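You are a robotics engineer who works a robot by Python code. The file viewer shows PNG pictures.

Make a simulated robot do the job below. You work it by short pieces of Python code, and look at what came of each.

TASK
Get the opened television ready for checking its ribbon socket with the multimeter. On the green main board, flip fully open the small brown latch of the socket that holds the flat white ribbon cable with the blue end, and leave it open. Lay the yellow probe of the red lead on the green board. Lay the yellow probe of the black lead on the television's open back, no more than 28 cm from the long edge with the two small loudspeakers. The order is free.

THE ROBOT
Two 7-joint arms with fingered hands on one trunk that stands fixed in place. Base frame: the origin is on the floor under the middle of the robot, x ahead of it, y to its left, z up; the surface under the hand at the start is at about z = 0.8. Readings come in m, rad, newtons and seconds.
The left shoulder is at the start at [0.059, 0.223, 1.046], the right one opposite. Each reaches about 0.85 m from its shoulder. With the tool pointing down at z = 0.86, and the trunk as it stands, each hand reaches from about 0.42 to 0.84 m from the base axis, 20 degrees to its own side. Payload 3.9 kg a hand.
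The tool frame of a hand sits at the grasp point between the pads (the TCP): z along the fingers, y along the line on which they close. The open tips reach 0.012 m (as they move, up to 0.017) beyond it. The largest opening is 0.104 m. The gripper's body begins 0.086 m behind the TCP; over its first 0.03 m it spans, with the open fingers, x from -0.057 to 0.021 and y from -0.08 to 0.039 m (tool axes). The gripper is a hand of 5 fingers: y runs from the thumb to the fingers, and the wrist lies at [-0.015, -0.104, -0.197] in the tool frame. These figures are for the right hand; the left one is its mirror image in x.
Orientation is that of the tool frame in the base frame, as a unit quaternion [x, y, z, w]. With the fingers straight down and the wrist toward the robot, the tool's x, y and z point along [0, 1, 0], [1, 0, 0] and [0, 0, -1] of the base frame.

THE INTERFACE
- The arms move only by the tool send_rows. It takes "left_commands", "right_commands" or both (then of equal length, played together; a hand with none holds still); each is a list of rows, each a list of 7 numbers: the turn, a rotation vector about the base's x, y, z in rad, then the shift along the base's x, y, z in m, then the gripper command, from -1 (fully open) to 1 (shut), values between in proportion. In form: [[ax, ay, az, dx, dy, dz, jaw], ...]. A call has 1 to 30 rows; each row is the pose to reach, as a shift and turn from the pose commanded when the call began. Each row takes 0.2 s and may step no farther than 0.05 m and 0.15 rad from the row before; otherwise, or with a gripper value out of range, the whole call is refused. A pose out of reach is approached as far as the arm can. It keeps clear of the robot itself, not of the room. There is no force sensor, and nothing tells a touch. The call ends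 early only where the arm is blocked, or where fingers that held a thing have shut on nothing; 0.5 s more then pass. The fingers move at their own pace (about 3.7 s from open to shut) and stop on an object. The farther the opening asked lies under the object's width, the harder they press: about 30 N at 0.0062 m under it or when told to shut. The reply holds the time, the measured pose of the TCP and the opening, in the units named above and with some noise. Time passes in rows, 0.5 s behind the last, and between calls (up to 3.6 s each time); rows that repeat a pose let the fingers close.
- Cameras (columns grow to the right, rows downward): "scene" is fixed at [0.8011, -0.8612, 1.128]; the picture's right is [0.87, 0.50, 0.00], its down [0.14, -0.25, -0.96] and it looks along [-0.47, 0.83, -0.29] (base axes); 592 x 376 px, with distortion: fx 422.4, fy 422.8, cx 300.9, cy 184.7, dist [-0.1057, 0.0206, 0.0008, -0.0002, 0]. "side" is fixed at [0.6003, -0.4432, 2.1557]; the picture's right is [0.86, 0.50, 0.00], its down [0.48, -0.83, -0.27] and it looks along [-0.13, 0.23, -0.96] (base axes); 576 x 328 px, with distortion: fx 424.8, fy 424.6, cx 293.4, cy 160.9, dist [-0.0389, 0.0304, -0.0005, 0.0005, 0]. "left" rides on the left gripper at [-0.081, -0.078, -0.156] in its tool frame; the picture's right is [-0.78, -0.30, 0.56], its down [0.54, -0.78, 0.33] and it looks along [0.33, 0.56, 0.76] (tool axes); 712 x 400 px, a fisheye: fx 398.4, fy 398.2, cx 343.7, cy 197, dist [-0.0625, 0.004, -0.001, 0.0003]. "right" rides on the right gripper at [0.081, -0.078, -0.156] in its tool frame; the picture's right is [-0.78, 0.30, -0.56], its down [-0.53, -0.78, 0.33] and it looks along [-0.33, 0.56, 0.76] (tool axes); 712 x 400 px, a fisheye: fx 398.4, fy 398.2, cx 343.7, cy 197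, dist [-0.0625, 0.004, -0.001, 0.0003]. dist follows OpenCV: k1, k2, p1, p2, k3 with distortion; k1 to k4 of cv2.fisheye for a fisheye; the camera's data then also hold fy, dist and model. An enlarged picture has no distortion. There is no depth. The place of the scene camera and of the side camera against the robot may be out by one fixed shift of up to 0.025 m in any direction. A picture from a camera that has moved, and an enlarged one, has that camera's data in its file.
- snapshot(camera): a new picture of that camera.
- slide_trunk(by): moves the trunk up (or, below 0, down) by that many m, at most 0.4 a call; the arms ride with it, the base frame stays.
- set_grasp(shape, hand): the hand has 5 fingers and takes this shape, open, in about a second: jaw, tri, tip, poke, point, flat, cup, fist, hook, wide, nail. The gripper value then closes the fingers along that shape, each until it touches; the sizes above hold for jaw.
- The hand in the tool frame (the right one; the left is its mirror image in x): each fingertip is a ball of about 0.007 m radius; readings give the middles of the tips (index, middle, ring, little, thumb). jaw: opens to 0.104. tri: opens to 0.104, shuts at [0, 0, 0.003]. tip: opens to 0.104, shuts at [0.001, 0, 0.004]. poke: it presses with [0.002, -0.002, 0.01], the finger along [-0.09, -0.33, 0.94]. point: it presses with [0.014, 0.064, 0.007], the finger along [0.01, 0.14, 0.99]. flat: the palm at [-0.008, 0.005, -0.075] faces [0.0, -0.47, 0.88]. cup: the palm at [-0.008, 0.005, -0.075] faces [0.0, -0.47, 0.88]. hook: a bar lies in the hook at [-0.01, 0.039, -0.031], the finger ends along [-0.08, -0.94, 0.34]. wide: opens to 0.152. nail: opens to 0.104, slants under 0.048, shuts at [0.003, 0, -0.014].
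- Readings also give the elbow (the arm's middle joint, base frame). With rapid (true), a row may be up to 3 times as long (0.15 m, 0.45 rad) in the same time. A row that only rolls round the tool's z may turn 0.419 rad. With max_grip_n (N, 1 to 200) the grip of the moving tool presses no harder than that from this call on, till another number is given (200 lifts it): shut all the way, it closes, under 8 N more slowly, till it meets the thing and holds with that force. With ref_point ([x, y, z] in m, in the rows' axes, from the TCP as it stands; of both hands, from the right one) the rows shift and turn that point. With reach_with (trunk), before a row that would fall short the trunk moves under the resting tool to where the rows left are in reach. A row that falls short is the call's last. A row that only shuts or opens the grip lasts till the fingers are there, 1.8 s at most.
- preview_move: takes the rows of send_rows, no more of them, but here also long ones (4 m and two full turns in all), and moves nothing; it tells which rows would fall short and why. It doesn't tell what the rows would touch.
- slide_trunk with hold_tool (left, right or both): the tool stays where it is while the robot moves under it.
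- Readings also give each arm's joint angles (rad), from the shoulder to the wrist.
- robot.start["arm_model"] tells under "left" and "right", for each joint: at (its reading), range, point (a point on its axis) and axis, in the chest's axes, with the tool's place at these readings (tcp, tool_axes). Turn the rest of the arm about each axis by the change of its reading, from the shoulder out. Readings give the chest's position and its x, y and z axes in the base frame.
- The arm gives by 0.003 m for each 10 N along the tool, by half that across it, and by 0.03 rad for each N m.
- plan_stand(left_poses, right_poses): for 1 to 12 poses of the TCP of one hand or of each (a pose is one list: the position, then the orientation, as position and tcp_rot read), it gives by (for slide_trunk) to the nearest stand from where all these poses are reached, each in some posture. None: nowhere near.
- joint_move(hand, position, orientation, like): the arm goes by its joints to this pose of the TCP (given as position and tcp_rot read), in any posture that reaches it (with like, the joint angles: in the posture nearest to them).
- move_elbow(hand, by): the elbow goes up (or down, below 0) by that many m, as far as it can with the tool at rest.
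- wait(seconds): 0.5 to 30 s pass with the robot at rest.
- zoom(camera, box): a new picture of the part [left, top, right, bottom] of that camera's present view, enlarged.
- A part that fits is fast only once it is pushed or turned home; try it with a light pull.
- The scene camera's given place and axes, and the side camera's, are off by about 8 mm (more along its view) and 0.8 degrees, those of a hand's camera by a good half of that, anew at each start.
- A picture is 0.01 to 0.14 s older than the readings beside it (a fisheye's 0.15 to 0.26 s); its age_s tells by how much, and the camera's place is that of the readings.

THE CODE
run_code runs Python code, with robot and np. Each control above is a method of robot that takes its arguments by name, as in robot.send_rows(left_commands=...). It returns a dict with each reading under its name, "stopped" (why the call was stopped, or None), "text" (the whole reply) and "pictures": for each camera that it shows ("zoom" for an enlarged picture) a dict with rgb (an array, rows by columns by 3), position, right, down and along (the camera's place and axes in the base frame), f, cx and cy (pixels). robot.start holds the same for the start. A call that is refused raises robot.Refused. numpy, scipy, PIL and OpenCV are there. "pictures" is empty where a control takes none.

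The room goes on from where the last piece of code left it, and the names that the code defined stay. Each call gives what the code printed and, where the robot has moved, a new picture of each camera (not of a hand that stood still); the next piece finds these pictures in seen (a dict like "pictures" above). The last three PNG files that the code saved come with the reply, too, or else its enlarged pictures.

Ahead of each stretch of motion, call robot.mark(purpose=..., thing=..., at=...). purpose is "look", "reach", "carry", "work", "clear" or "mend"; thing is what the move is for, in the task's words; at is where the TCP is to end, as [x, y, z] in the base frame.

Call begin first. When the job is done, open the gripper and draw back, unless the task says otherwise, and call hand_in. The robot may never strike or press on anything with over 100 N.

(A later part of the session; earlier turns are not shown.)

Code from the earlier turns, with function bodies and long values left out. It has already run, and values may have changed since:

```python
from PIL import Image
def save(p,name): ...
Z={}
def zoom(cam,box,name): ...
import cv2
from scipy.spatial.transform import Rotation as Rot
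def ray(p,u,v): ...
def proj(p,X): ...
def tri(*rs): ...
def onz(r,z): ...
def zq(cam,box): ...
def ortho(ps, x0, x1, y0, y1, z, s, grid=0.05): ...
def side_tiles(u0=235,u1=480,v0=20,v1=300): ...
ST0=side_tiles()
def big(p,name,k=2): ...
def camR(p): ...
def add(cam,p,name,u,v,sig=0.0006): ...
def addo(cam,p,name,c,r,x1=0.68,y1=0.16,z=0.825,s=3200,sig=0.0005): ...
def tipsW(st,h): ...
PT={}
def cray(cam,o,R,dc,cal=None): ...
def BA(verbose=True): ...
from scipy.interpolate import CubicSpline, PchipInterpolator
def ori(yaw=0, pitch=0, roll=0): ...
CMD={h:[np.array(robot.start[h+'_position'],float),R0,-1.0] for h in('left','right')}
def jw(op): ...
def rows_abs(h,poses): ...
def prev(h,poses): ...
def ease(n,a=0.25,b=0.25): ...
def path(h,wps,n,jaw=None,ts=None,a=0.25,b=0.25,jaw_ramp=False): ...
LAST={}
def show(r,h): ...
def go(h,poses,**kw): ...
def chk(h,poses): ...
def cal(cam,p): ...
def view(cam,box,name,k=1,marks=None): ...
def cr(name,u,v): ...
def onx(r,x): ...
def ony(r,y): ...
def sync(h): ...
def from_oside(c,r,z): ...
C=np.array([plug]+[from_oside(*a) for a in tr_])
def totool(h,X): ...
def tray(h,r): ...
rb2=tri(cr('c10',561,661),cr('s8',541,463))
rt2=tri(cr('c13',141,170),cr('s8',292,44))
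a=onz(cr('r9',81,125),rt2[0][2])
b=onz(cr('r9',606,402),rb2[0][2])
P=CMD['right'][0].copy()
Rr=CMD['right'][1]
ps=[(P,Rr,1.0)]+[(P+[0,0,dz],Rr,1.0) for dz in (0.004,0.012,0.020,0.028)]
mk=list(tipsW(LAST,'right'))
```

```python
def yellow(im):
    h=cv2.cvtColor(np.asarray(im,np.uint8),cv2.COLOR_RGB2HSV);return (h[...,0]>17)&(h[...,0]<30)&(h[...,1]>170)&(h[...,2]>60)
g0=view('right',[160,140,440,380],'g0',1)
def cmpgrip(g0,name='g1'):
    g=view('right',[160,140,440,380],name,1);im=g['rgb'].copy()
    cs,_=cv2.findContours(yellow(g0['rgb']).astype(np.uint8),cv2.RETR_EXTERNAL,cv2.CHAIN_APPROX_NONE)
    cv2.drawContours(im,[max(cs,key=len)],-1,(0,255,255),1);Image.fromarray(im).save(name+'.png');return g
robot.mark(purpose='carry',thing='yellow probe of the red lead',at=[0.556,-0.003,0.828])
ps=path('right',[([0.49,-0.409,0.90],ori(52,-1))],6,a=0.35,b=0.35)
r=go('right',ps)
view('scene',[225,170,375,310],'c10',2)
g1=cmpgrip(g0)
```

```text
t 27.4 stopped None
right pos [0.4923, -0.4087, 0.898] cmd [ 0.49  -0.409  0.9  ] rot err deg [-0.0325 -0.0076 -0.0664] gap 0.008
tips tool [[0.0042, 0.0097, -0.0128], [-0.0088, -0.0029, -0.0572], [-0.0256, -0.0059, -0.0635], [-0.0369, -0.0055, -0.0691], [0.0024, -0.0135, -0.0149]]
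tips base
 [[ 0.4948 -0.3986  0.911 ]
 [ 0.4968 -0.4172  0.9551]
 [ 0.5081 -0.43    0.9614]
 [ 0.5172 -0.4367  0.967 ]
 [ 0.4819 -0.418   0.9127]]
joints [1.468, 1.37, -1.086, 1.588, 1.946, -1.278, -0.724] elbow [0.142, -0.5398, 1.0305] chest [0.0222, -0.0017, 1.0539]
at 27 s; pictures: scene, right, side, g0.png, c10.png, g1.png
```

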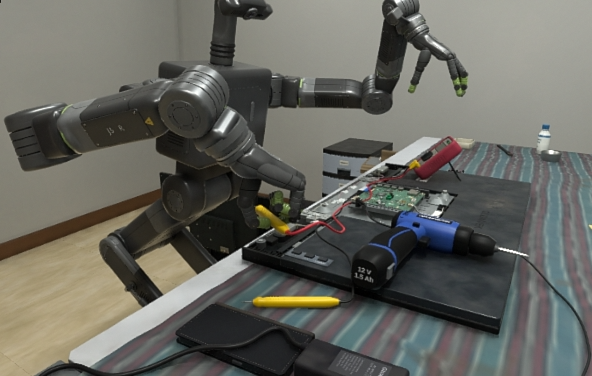

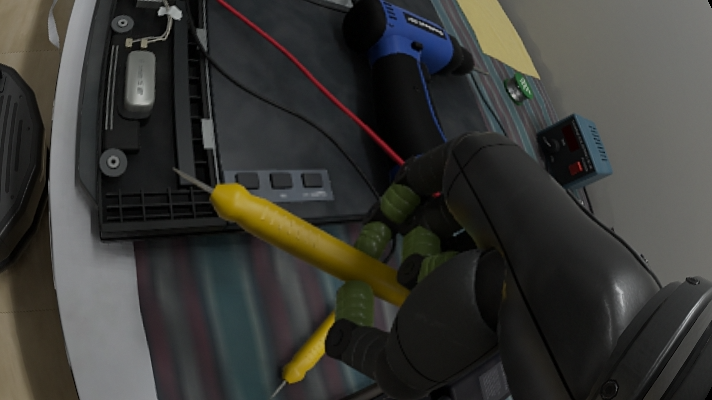

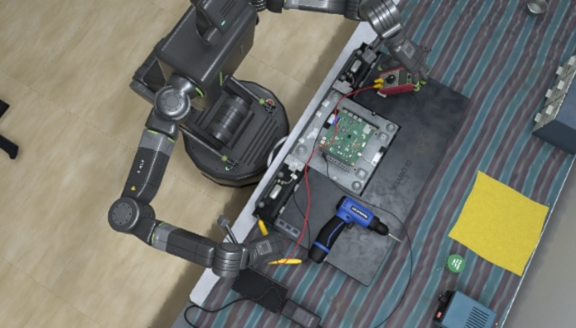

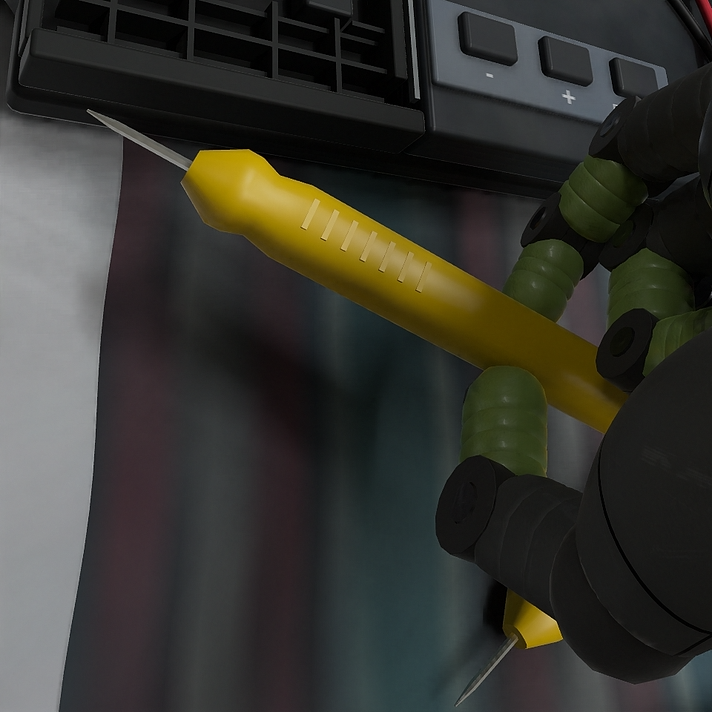

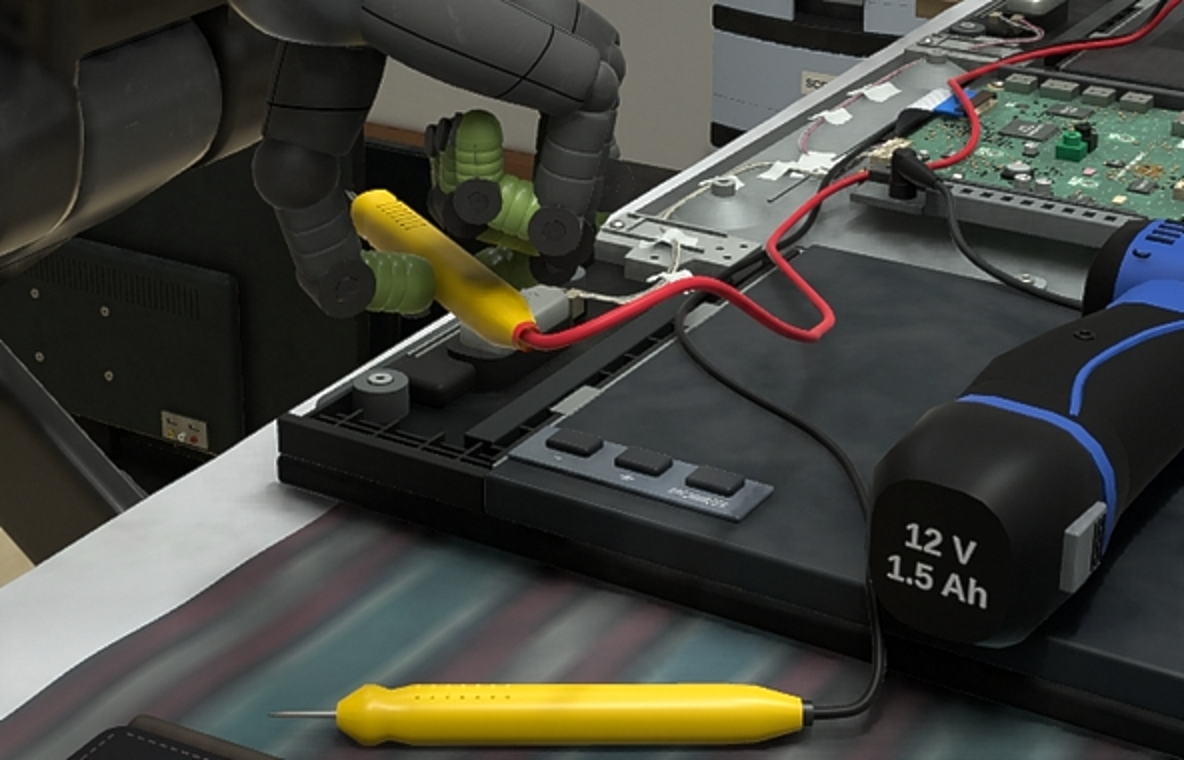

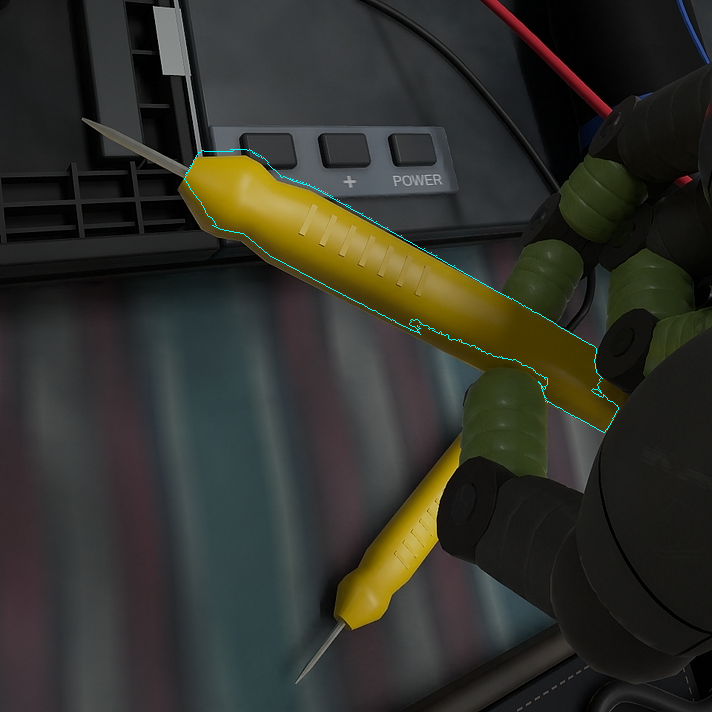

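```python
from scipy.optimize import minimize
import time
# probe in the hand
pt_t=tri(cr('c10',347,191),cr('g1',81,118));print(pt_t,totool('right',pt_t[0]))
Cx=np.vstack([C,[0.527,-0.4041,0.808]])
s_=np.concatenate([[0],np.cumsum(np.linalg.norm(np.diff(Cx,axis=0),axis=1))]);N=33
X0=CubicSpline(s_,Cx)(np.linspace(0,s_[-1],N+1));E0=np.diff(X0,axis=0);ell=np.linalg.norm(E0,axis=1).mean()
def ground(X): return np.where((X[:,1]<-0.362)|(X[:,0]<0.375),0.803,0.831)
def rod(Q,Xp,B,endp=None,endR=None,mu=0.6,it=600):
    # Q: rotation of each segment from rest; unit weight per length
    con=(Xp[:,2]<ground(Xp)+0.002);g_=ground(Xp)
    def f(w):
        w=w.reshape(N,3);R=Rot.from_rotvec(w)*Q;E=R.apply(E0);X=np.vstack([X0[0],X0[0]+np.cumsum(E,0)])
        Rall=Rot.concatenate([Rot.identity(),R]);k=(Rall[1:]*Rall[:-1].inv()).as_rotvec();e=0.5*B/ell*(k**2).sum()
        T=B/ell*k.copy();T[:-1]-=B/ell*k[1:]
        G=np.zeros_like(X);e+=ell*(X[:,2]-0.83).sum();G[:,2]+=ell
        pen=np.minimum(X[:,2]-g_,0);e+=0.5*30*(pen**2).sum();G[:,2]+=30*pen
        d=(X-Xp)[:,:2]*con[:,None];n=np.sqrt((d**2).sum(1)+1e-6);e+=mu*ell*n.sum();G[:,:2]+=mu*ell*d/n[:,None]
        de=X[-2]*0.8+X[-1]*0.2-endp;e+=0.5*100*de@de;G[-2]+=80*de;G[-1]+=20*de
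        ke=(R[-1]*endR.inv()).as_rotvec();e+=0.5*0.3*ke@ke;T[-1]+=0.3*ke
        Gs=np.cumsum(G[::-1],0)[::-1][1:];T+=np.cross(E,Gs)
        f.out=(R,X,100*de,0.3*ke)
        return e*100,100*(T-0.5*np.cross(w,T)+np.cross(w,np.cross(w,T))/6).ravel()
    r=minimize(f,np.zeros(3*N),jac=True,method='L-BFGS-B',options=dict(maxiter=it));f(r.x);return f.out
def runp(st,wps,B,n=6):
    Q,X,p0,y0=st
    for p,y in wps:
        for a in np.arange(1,n+1)/n:
            P=p0+(np.array(p)-p0)*a;yy=y0+(y-y0)*a
            Q,X,Fo,To=rod(Q,X,B,P+ori(yy).apply([-0.048,-0.002,-0.016]),Rot.from_euler('z',yy-90,degrees=True))
        p0,y0=np.array(p),y
    return (Q,X,p0,y0),Fo,To
t0=time.time();STS={}
im=Z['c10']['rgb'].copy()
for B,col in((1.5e-4,(0,255,0)),(5e-4,(0,255,255)),(1.5e-3,(255,255,255))):
    st,Fo,To=runp((Rot.identity(N),X0,np.array([0.5,-0.402,0.792]),90),[([0.479,-0.409,0.80],62),([0.492,-0.409,0.898],52)],B,4);STS[B]=st
    cv2.polylines(im,[np.array([proj(cal('scene',Z['c10']),x) for x in st[1]]).astype(np.int32)],False,col,1);print(B,Fo,To,time.time()-t0)
Image.fromarray(im).save('fit.png')
```

```text
(array([ 0.4135, -0.3546,  0.9087]), [3.0790049374281005e-05, 3.079004937420651e-05]) [ 0.0954 -0.0059 -0.0108]
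0.00015 [-0.0114  0.1684 -0.2399] [-0.0018  0.0046  0.0045] 0.4728846549987793
0.0005 [-0.0466  0.2022 -0.2748] [-0.005   0.0083  0.0093] 0.7582130432128906
0.0015 [-0.1021  0.3076 -0.3525] [-0.011   0.0137  0.0195] 0.9678726196289062
at 27 s; pictures: fit.png
```

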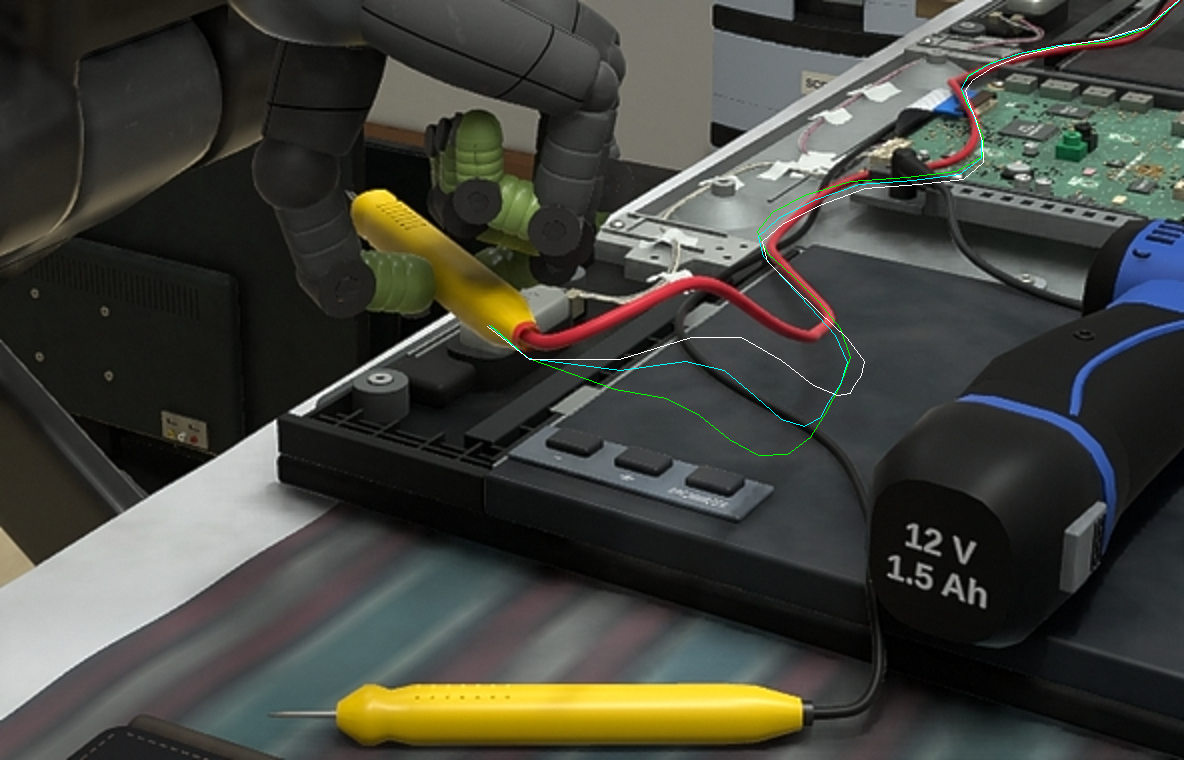

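```python
def rod2(Q,Xp,B,My,endp,endR,mu=0.6,it=1500):
    con=(Xp[:,2]<ground(Xp)+0.002);g_=ground(Xp)
    Qa=Rot.concatenate([Rot.identity(),Q]);Dp=Qa[:-1].inv()*Qa[1:]
    def f(w):
        w=w.reshape(N,3);R=Rot.from_rotvec(w)*Q;E=R.apply(E0);X=np.vstack([X0[0],X0[0]+np.cumsum(E,0)])
        Rall=Rot.concatenate([Rot.identity(),R]);k=(Rall[1:]*Rall[:-1].inv()).as_rotvec();e=0.5*B/ell*(k**2).sum();M=B/ell*k
        if My:
            kd=(Rall[1:]*(Rall[:-1]*Dp).inv()).as_rotvec();n=np.sqrt((kd**2).sum(1)+1e-5);e+=My*n.sum();M=M+My*kd/n[:,None]
        T=M.copy();T[:-1]-=M[1:]
        G=np.zeros_like(X);e+=ell*(X[:,2]-0.83).sum();G[:,2]+=ell
        pen=np.minimum(X[:,2]-g_,0);e+=0.5*30*(pen**2).sum();G[:,2]+=30*pen
        d=(X-Xp)[:,:2]*con[:,None];n=np.sqrt((d**2).sum(1)+1e-6);e+=mu*ell*n.sum();G[:,:2]+=mu*ell*d/n[:,None]
        de=X[-2]*0.8+X[-1]*0.2-endp;e+=0.5*100*de@de;G[-2]+=80*de;G[-1]+=20*de
        ke=(R[-1]*endR.inv()).as_rotvec();e+=0.5*0.6*ke@ke;T[-1]+=0.6*ke
        Gs=np.cumsum(G[::-1],0)[::-1][1:];T+=np.cross(E,Gs)
        f.out=(R,X,100*de,0.6*ke)
        return e*100,100*(T-0.5*np.cross(w,T)+np.cross(w,np.cross(w,T))/6).ravel()
    r=minimize(f,np.zeros(3*N),jac=True,method='L-BFGS-B',options=dict(maxiter=it));f(r.x);return f.out
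def runp2(st,wps,B,My,n=6):
    Q,X,p0,y0=st
    for p,y in wps:
        for a in np.arange(1,n+1)/n:
            P=p0+(np.array(p)-p0)*a;yy=y0+(y-y0)*a
            Q,X,Fo,To=rod2(Q,X,B,My,P+ori(yy).apply([-0.048,-0.002,-0.016]),Rot.from_euler('z',yy-90,degrees=True))
        p0,y0=np.array(p),y
    return (Q,X,p0,y0),Fo,To
MODELS=[(4e-3,0,(0,255,0)),(1e-3,0.01,(0,255,255)),(2e-4,0.02,(255,255,255))]
im=Z['c10']['rgb'].copy();STS={}
for B,My,col in MODELS:
    st,Fo,To=runp2((Rot.identity(N),X0,np.array([0.5,-0.402,0.792]),90),[([0.479,-0.409,0.80],62),([0.492,-0.409,0.898],52)],B,My,3);STS[B]=st
    cv2.polylines(im,[np.array([proj(cal('scene',Z['c10']),x) for x in st[1]]).astype(np.int32)],False,col,1)
Image.fromarray(im).save('fit.png')
base=ortho([cal('side',p) for p in ST0],0.30,0.75,-0.45,0.27,0.83,1000,None)
plans={'A':[([0.48,-0.28,0.93],25),([0.52,-0.12,0.93],18),([0.56,0.0,0.88],18),([0.56,0.0,0.823],18)],
'B':[([0.58,-0.28,0.95],50),([0.62,-0.12,0.93],40),([0.56,0.0,0.88],18),([0.56,0.0,0.823],18)],
'C':[([0.53,-0.28,0.95],70),([0.55,-0.12,0.93],90),([0.535,0.0,0.88],90),([0.535,0.0,0.823],90)],
'D':[([0.58,-0.28,0.95],100),([0.62,-0.12,0.93],150),([0.56,0.03,0.88],180),([0.555,0.04,0.823],180)]}
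ims=[]
for k,w in plans.items():
    im=base.copy()
    for B,My,col in MODELS:
        st,Fo,To=runp2(STS[B],w,B,My,4);X=st[1]
        cv2.polylines(im,[np.stack([(0.27-X[:,1])*1000,(0.75-X[:,0])*1000],1).astype(np.int32)],False,col,2);print(k,B,My,Fo,To,X[5:,2].max())
    cv2.putText(im,k,(10,30),0,1,(255,255,0),2);ims.append(im)
Image.fromarray(np.vstack([np.hstack(ims[:2]),np.hstack(ims[2:])])).save('plans.png')
```

```text
A 0.004 0 [ 0.1961 -0.5116 -0.1426] [ 0.0045  0.0095 -0.0071] 0.856026487669097
A 0.001 0.01 [ 0.0214 -0.2217  0.1849] [ 0.0035 -0.012  -0.005 ] 0.8764626285720717
A 0.0002 0.02 [-0.0572 -0.0546  0.2272] [-0.006  -0.0208 -0.0027] 0.8713636350238096
B 0.004 0 [ 0.2173 -0.5243 -0.1533] [ 0.0052  0.0097 -0.0147] 0.8559291198189739
B 0.001 0.01 [ 0.066  -0.2344  0.1706] [ 0.0081 -0.0055  0.0004] 0.866582272368265
B 0.0002 0.02 [ 0.0056 -0.1424  0.3191] [ 0.0157 -0.01    0.0005] 0.8599006801053224
C 0.004 0 [ 0.3259 -0.2869 -0.1489] [-0.0076  0.0047  0.0223] 0.8553365549558615
C 0.001 0.01 [ 0.1978 -0.0956  0.0882] [0.0063 0.0084 0.0022] 0.8551663511074029
C 0.0002 0.02 [ 0.1109 -0.1436  0.2238] [0.013  0.0111 0.0023] 0.8481606289565204
D 0.004 0 [ 0.3232 -0.0292 -0.1512] [-0.0012 -0.004   0.0093] 0.8589444041890822
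D 0.001 0.01 [0.1873 0.0874 0.0127] [-0.0045  0.0088  0.001 ] 0.855749592344247
D 0.0002 0.02 [0.1452 0.0312 0.1042] [-0.0013  0.0178  0.0039] 0.8511786123739802
at 27 s; pictures: fit.png, plans.png
```

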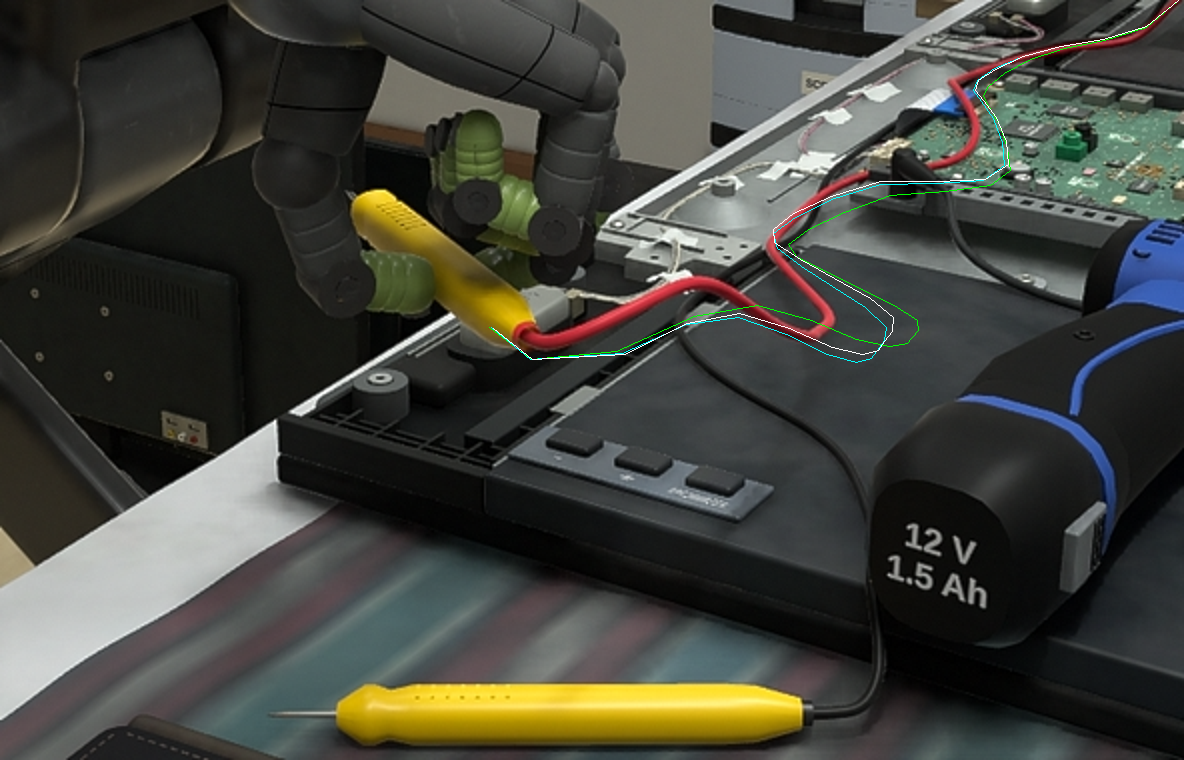

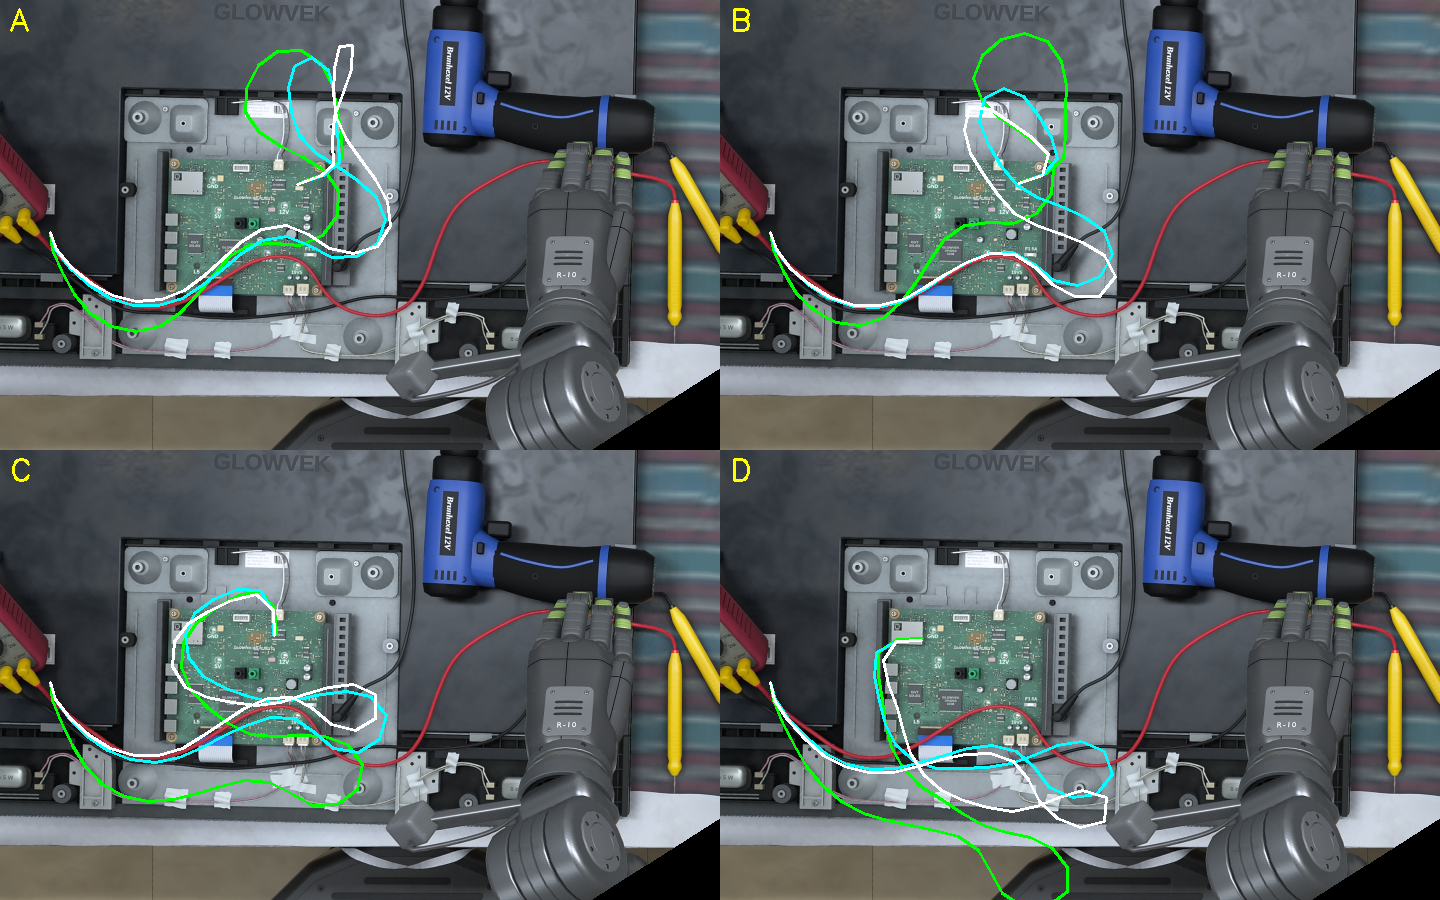

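```python
ps=path('right',[([0.485,-0.30,0.93],ori(27,0)),([0.505,-0.17,0.935],ori(18,2))],11,a=0.3,b=0.25)
chk('right',ps)
r=go('right',ps)
view('scene',[270,130,470,280],'c10',2)
view('side',[270,70,420,240],'s9',2)
g2=cmpgrip(g0)
```

```text
max step 0.03440669720179826 0.10426947959226897
t 30.2 stopped None
right pos [0.5065, -0.1681, 0.9342] cmd [ 0.505 -0.17   0.935] rot err deg [-0.102   0.0343 -0.1796] gap 0.008
tips tool [[0.0042, 0.0097, -0.0128], [-0.0088, -0.0029, -0.0572], [-0.0256, -0.0059, -0.0635], [-0.0369, -0.0055, -0.0691], [0.0024, -0.0135, -0.0149]]
tips base
 [[ 0.5149 -0.161   0.9466]
 [ 0.5084 -0.1767  0.9915]
 [ 0.5109 -0.1935  0.9979]
 [ 0.5149 -0.2041  1.0035]
 [ 0.4934 -0.1698  0.9496]]
joints [1.689, 0.887, -1.197, 2.025, 1.243, -1.461, 0.792] elbow [0.2811, -0.4663, 1.0417] chest [0.0223, -0.0007, 1.0521]
at 30 s; pictures: scene, right, side, c10.png, s9.png, g1.png
```

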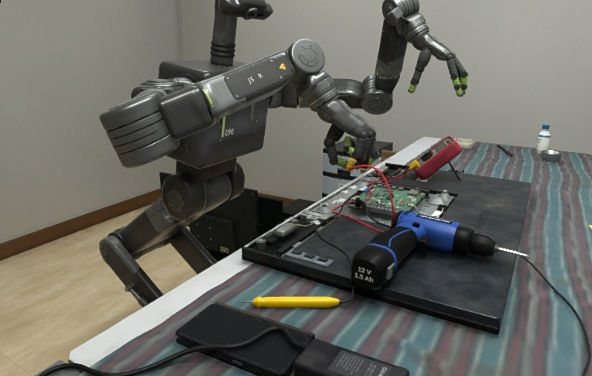

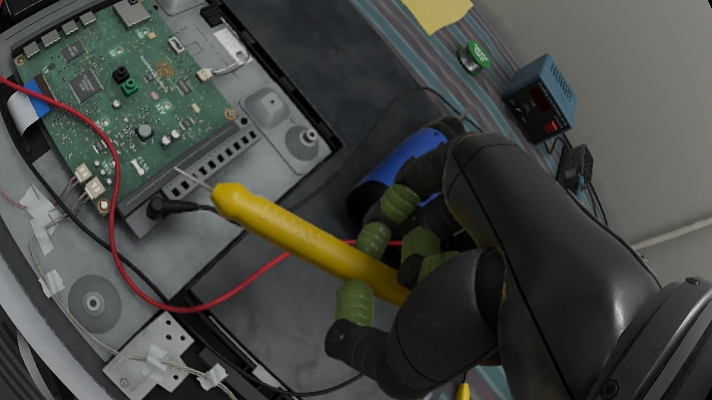

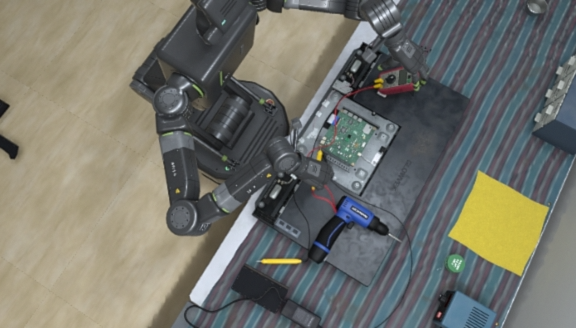

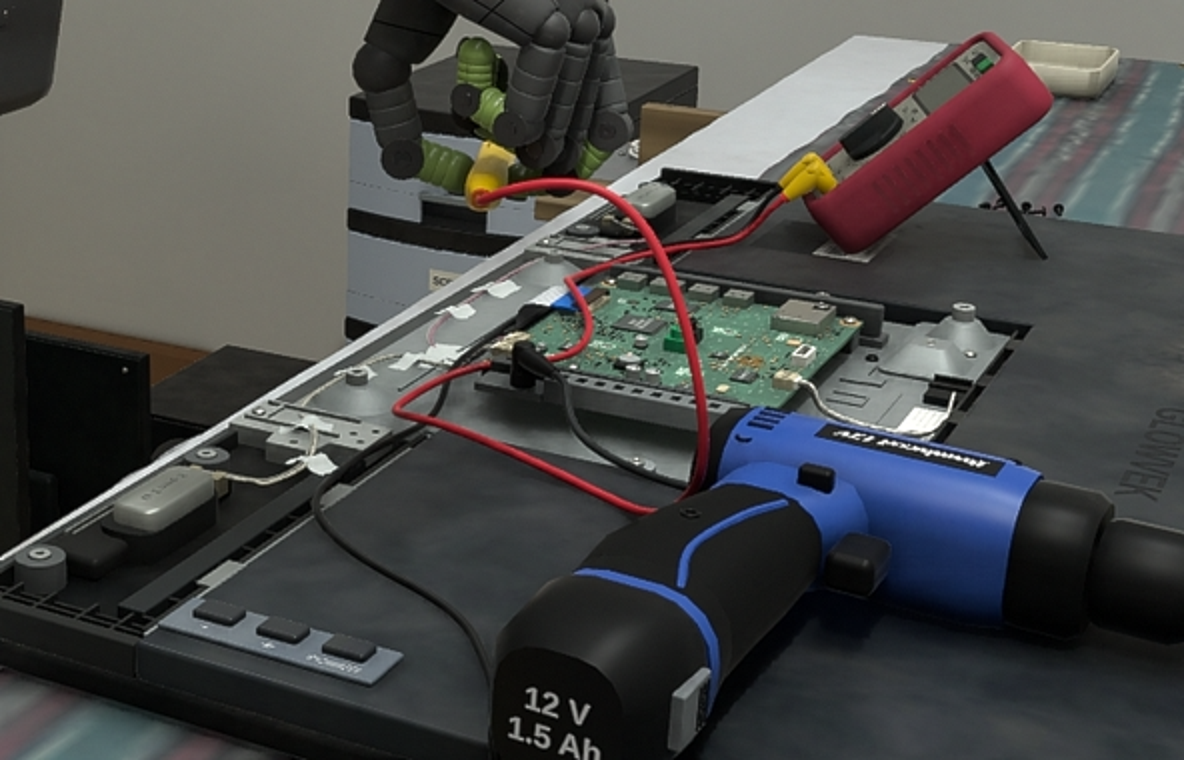

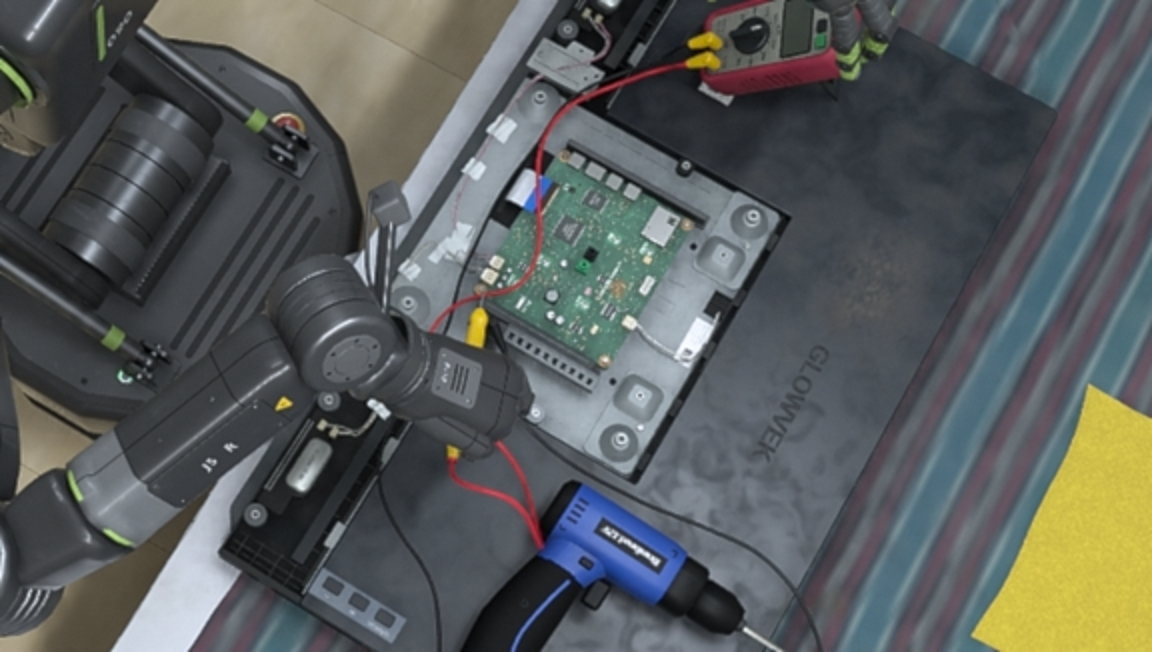

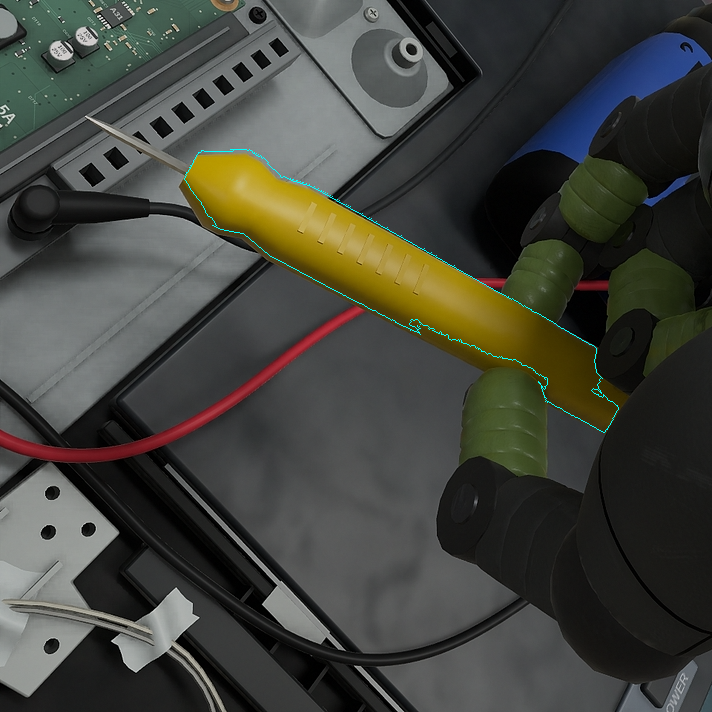

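```python
Rp=ori(16,10,3)
def tcp_for(R,loc,target): return np.array(target)-R.apply(loc)
Pp=tcp_for(Rp,[0.015,-0.0025,-0.0153],[0.5565,0.014,0.840])-np.array([0.0015,0.001,-0.001]);print(Pp)
ps=path('right',[([0.54,-0.04,0.915],ori(17,7,2)),(Pp+[0,0,0.04],Rp)],10,a=0.3,b=0.35)
chk('right',ps)
r=go('right',ps)
view('scene',[320,150,470,250],'c10',2)
view('side',[290,90,410,210],'s9',2)
g2=cmpgrip(g0)
```

```text
[ 0.5586 -0.0007  0.8247]
max step 0.03077736081769114 0.02535274452128714
t 33.3 stopped None
right pos [0.5602, -0.0001, 0.8629] cmd [ 0.5586 -0.0007  0.8647] rot err deg [-0.4006 -0.1529  0.214 ] gap 0.008
tips tool [[0.0042, 0.0097, -0.0128], [-0.0088, -0.0029, -0.0572], [-0.0256, -0.0059, -0.0635], [-0.0369, -0.0055, -0.0691], [0.0024, -0.0135, -0.0149]]
tips base
 [[ 0.5705  0.0067  0.874 ]
 [ 0.57   -0.0091  0.9193]
 [ 0.5729 -0.026   0.9253]
 [ 0.5773 -0.0367  0.9302]
 [ 0.5494 -0.0014  0.88  ]]
joints [1.641, 0.339, -1.335, 1.567, 1.119, -1.449, 0.929] elbow [0.3733, -0.3112, 1.0198] chest [0.0232, 0.0005, 1.0529]
at 33 s; pictures: scene, right, side, c10.png, s9.png, g1.png
```

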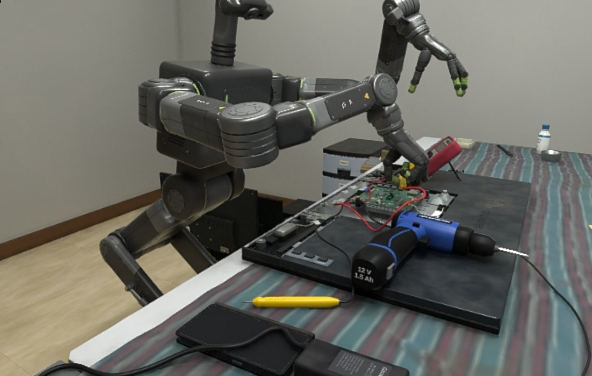

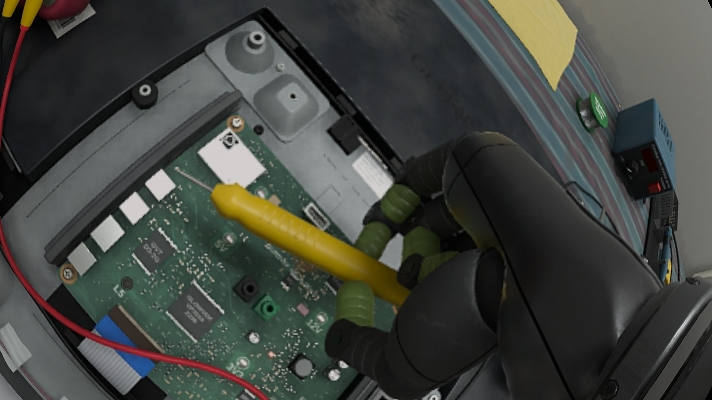

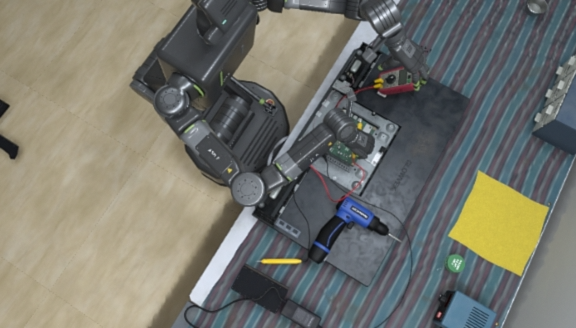

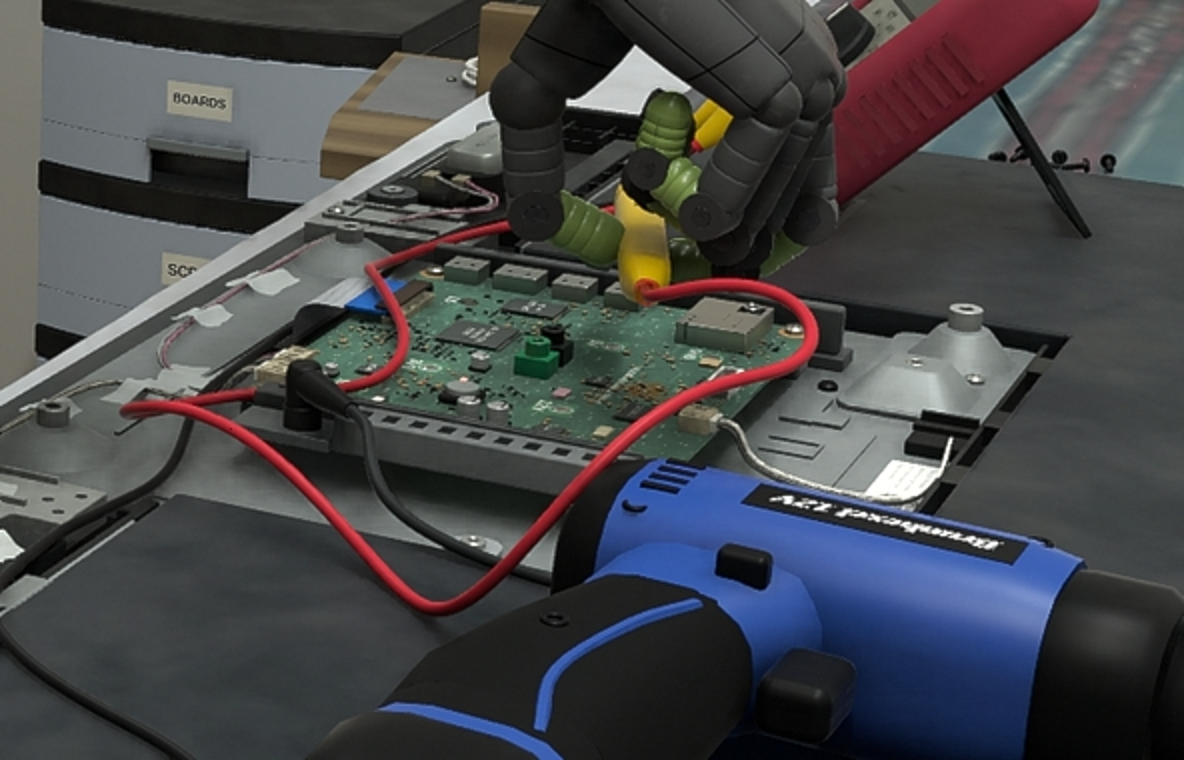

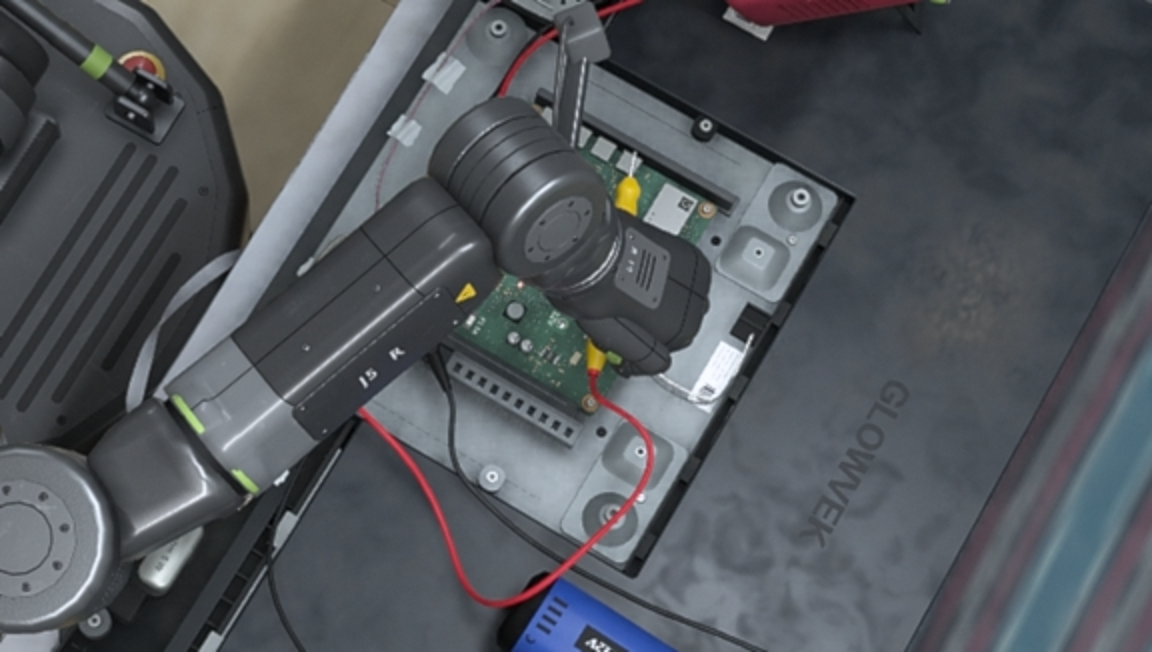

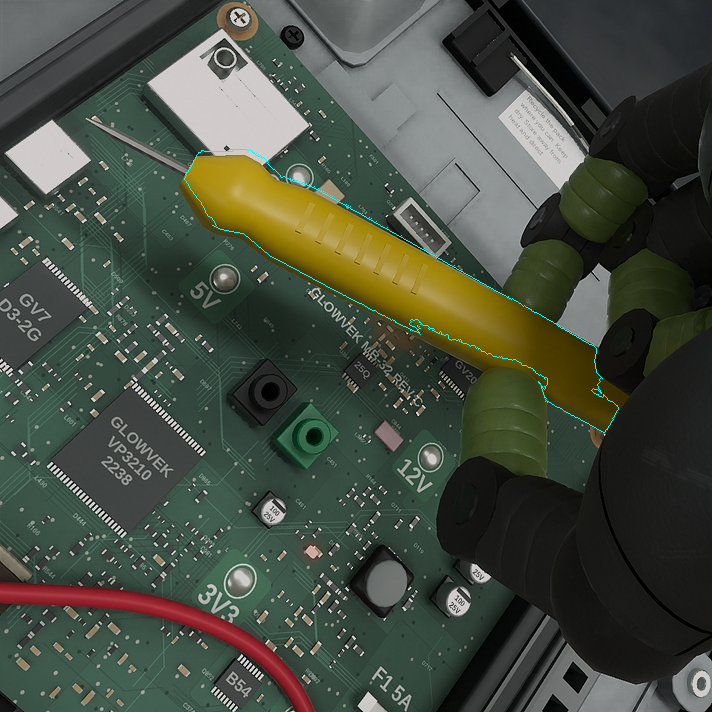

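```python
b=tri(cr('c10',647,291),cr('s9',593,372));t_=tri(cr('g1',86,117),cr('s9',633,153));print(b,t_)
print(totool('right',b[0]),totool('right',t_[0]))
for n,u,v in [('scrFL',239,18),('v12',430,456),('pink',388,434),('green',311,435),('blkL',292,35)]: print(n,onz(cr('g1',u,v),PT[n][2])-PT[n])
view('right',[70,290,170,390],'r10',1)
view('scene',[355,182,385,202],'c15',2);
```

```text
(array([ 0.5768, -0.0475,  0.8814]), [0.0004036644982391739, 0.0004036644982394389]) (array([0.5324, 0.0894, 0.871 ]), [0.0004981347741991598, 0.0004981347741993639])
[-0.0492 -0.0005 -0.021 ] [ 0.0939 -0.0032 -0.0035]
scrFL [-0.0018 -0.0014  0.    ]
v12 [-0.0016  0.      0.    ]
pink [-0.0014  0.      0.    ]
green [-0.0018 -0.0001  0.    ]
blkL [-0.0016 -0.0013  0.    ]
at 33 s; pictures: r10.png, c15.png
```

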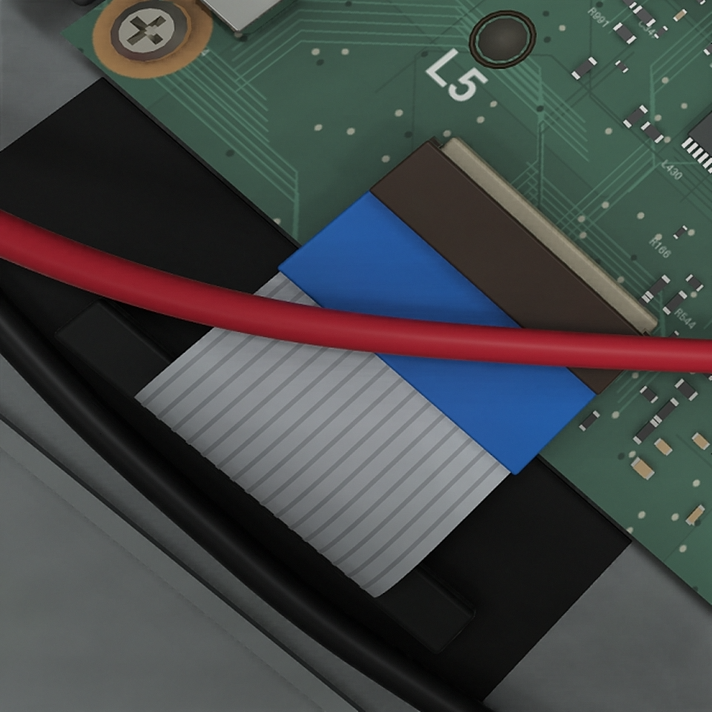

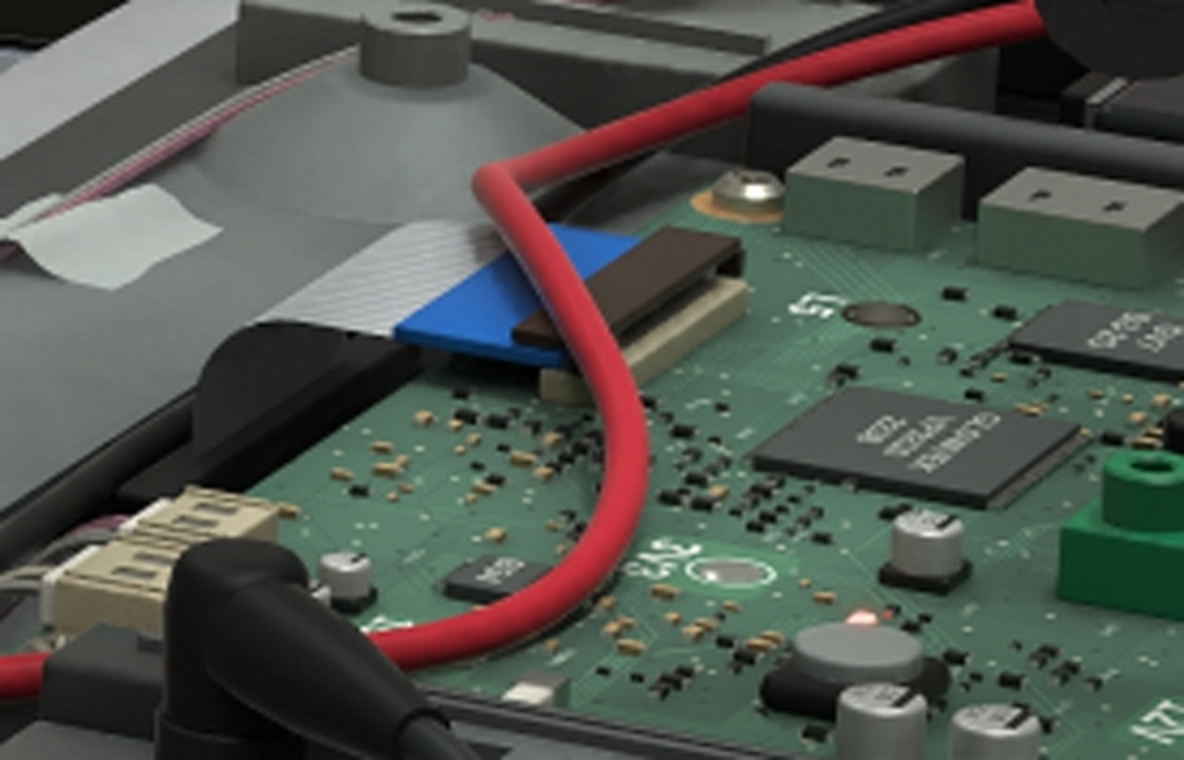

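```python
loc=totool('right',b[0]+(t_[0]-b[0])*0.0635/0.1443)
cnow=CMD['right'][0]+CMD['right'][1].apply(loc)
Rp=ori(16,3.5,7)
Pp=tcp_for(Rp,loc,cnow+[-0.0005,0.001,-0.0368]);print(Pp)
r=go('right',path('right',[(Pp,Rp)],6,b=0.6))
view('scene',[350,165,460,235],'c10',2)
view('side',[290,90,410,210],'s9',2)
g2=cmpgrip(g2)
```

```text
[0.5593 0.0017 0.8271]
t 34.7 stopped None
right pos [0.5614, 0.0012, 0.8256] cmd [0.5593 0.0017 0.8271] rot err deg [-0.4589  0.0503 -0.1221] gap 0.008
tips tool [[0.0042, 0.0097, -0.0128], [-0.0088, -0.0029, -0.0572], [-0.0256, -0.0059, -0.0635], [-0.0369, -0.0055, -0.0691], [0.0024, -0.0135, -0.0149]]
tips base
 [[ 0.5708  0.0067  0.8381]
 [ 0.5662 -0.0133  0.8815]
 [ 0.5684 -0.0308  0.886 ]
 [ 0.5723 -0.042   0.8902]
 [ 0.5492 -0.0016  0.8415]]
joints [1.548, 0.412, -1.367, 1.677, 0.977, -1.295, 1.031] elbow [0.3635, -0.3356, 0.9889] chest [0.0232, 0.0013, 1.0516]
at 35 s; pictures: scene, right, side, c10.png, s9.png, g1.png
```

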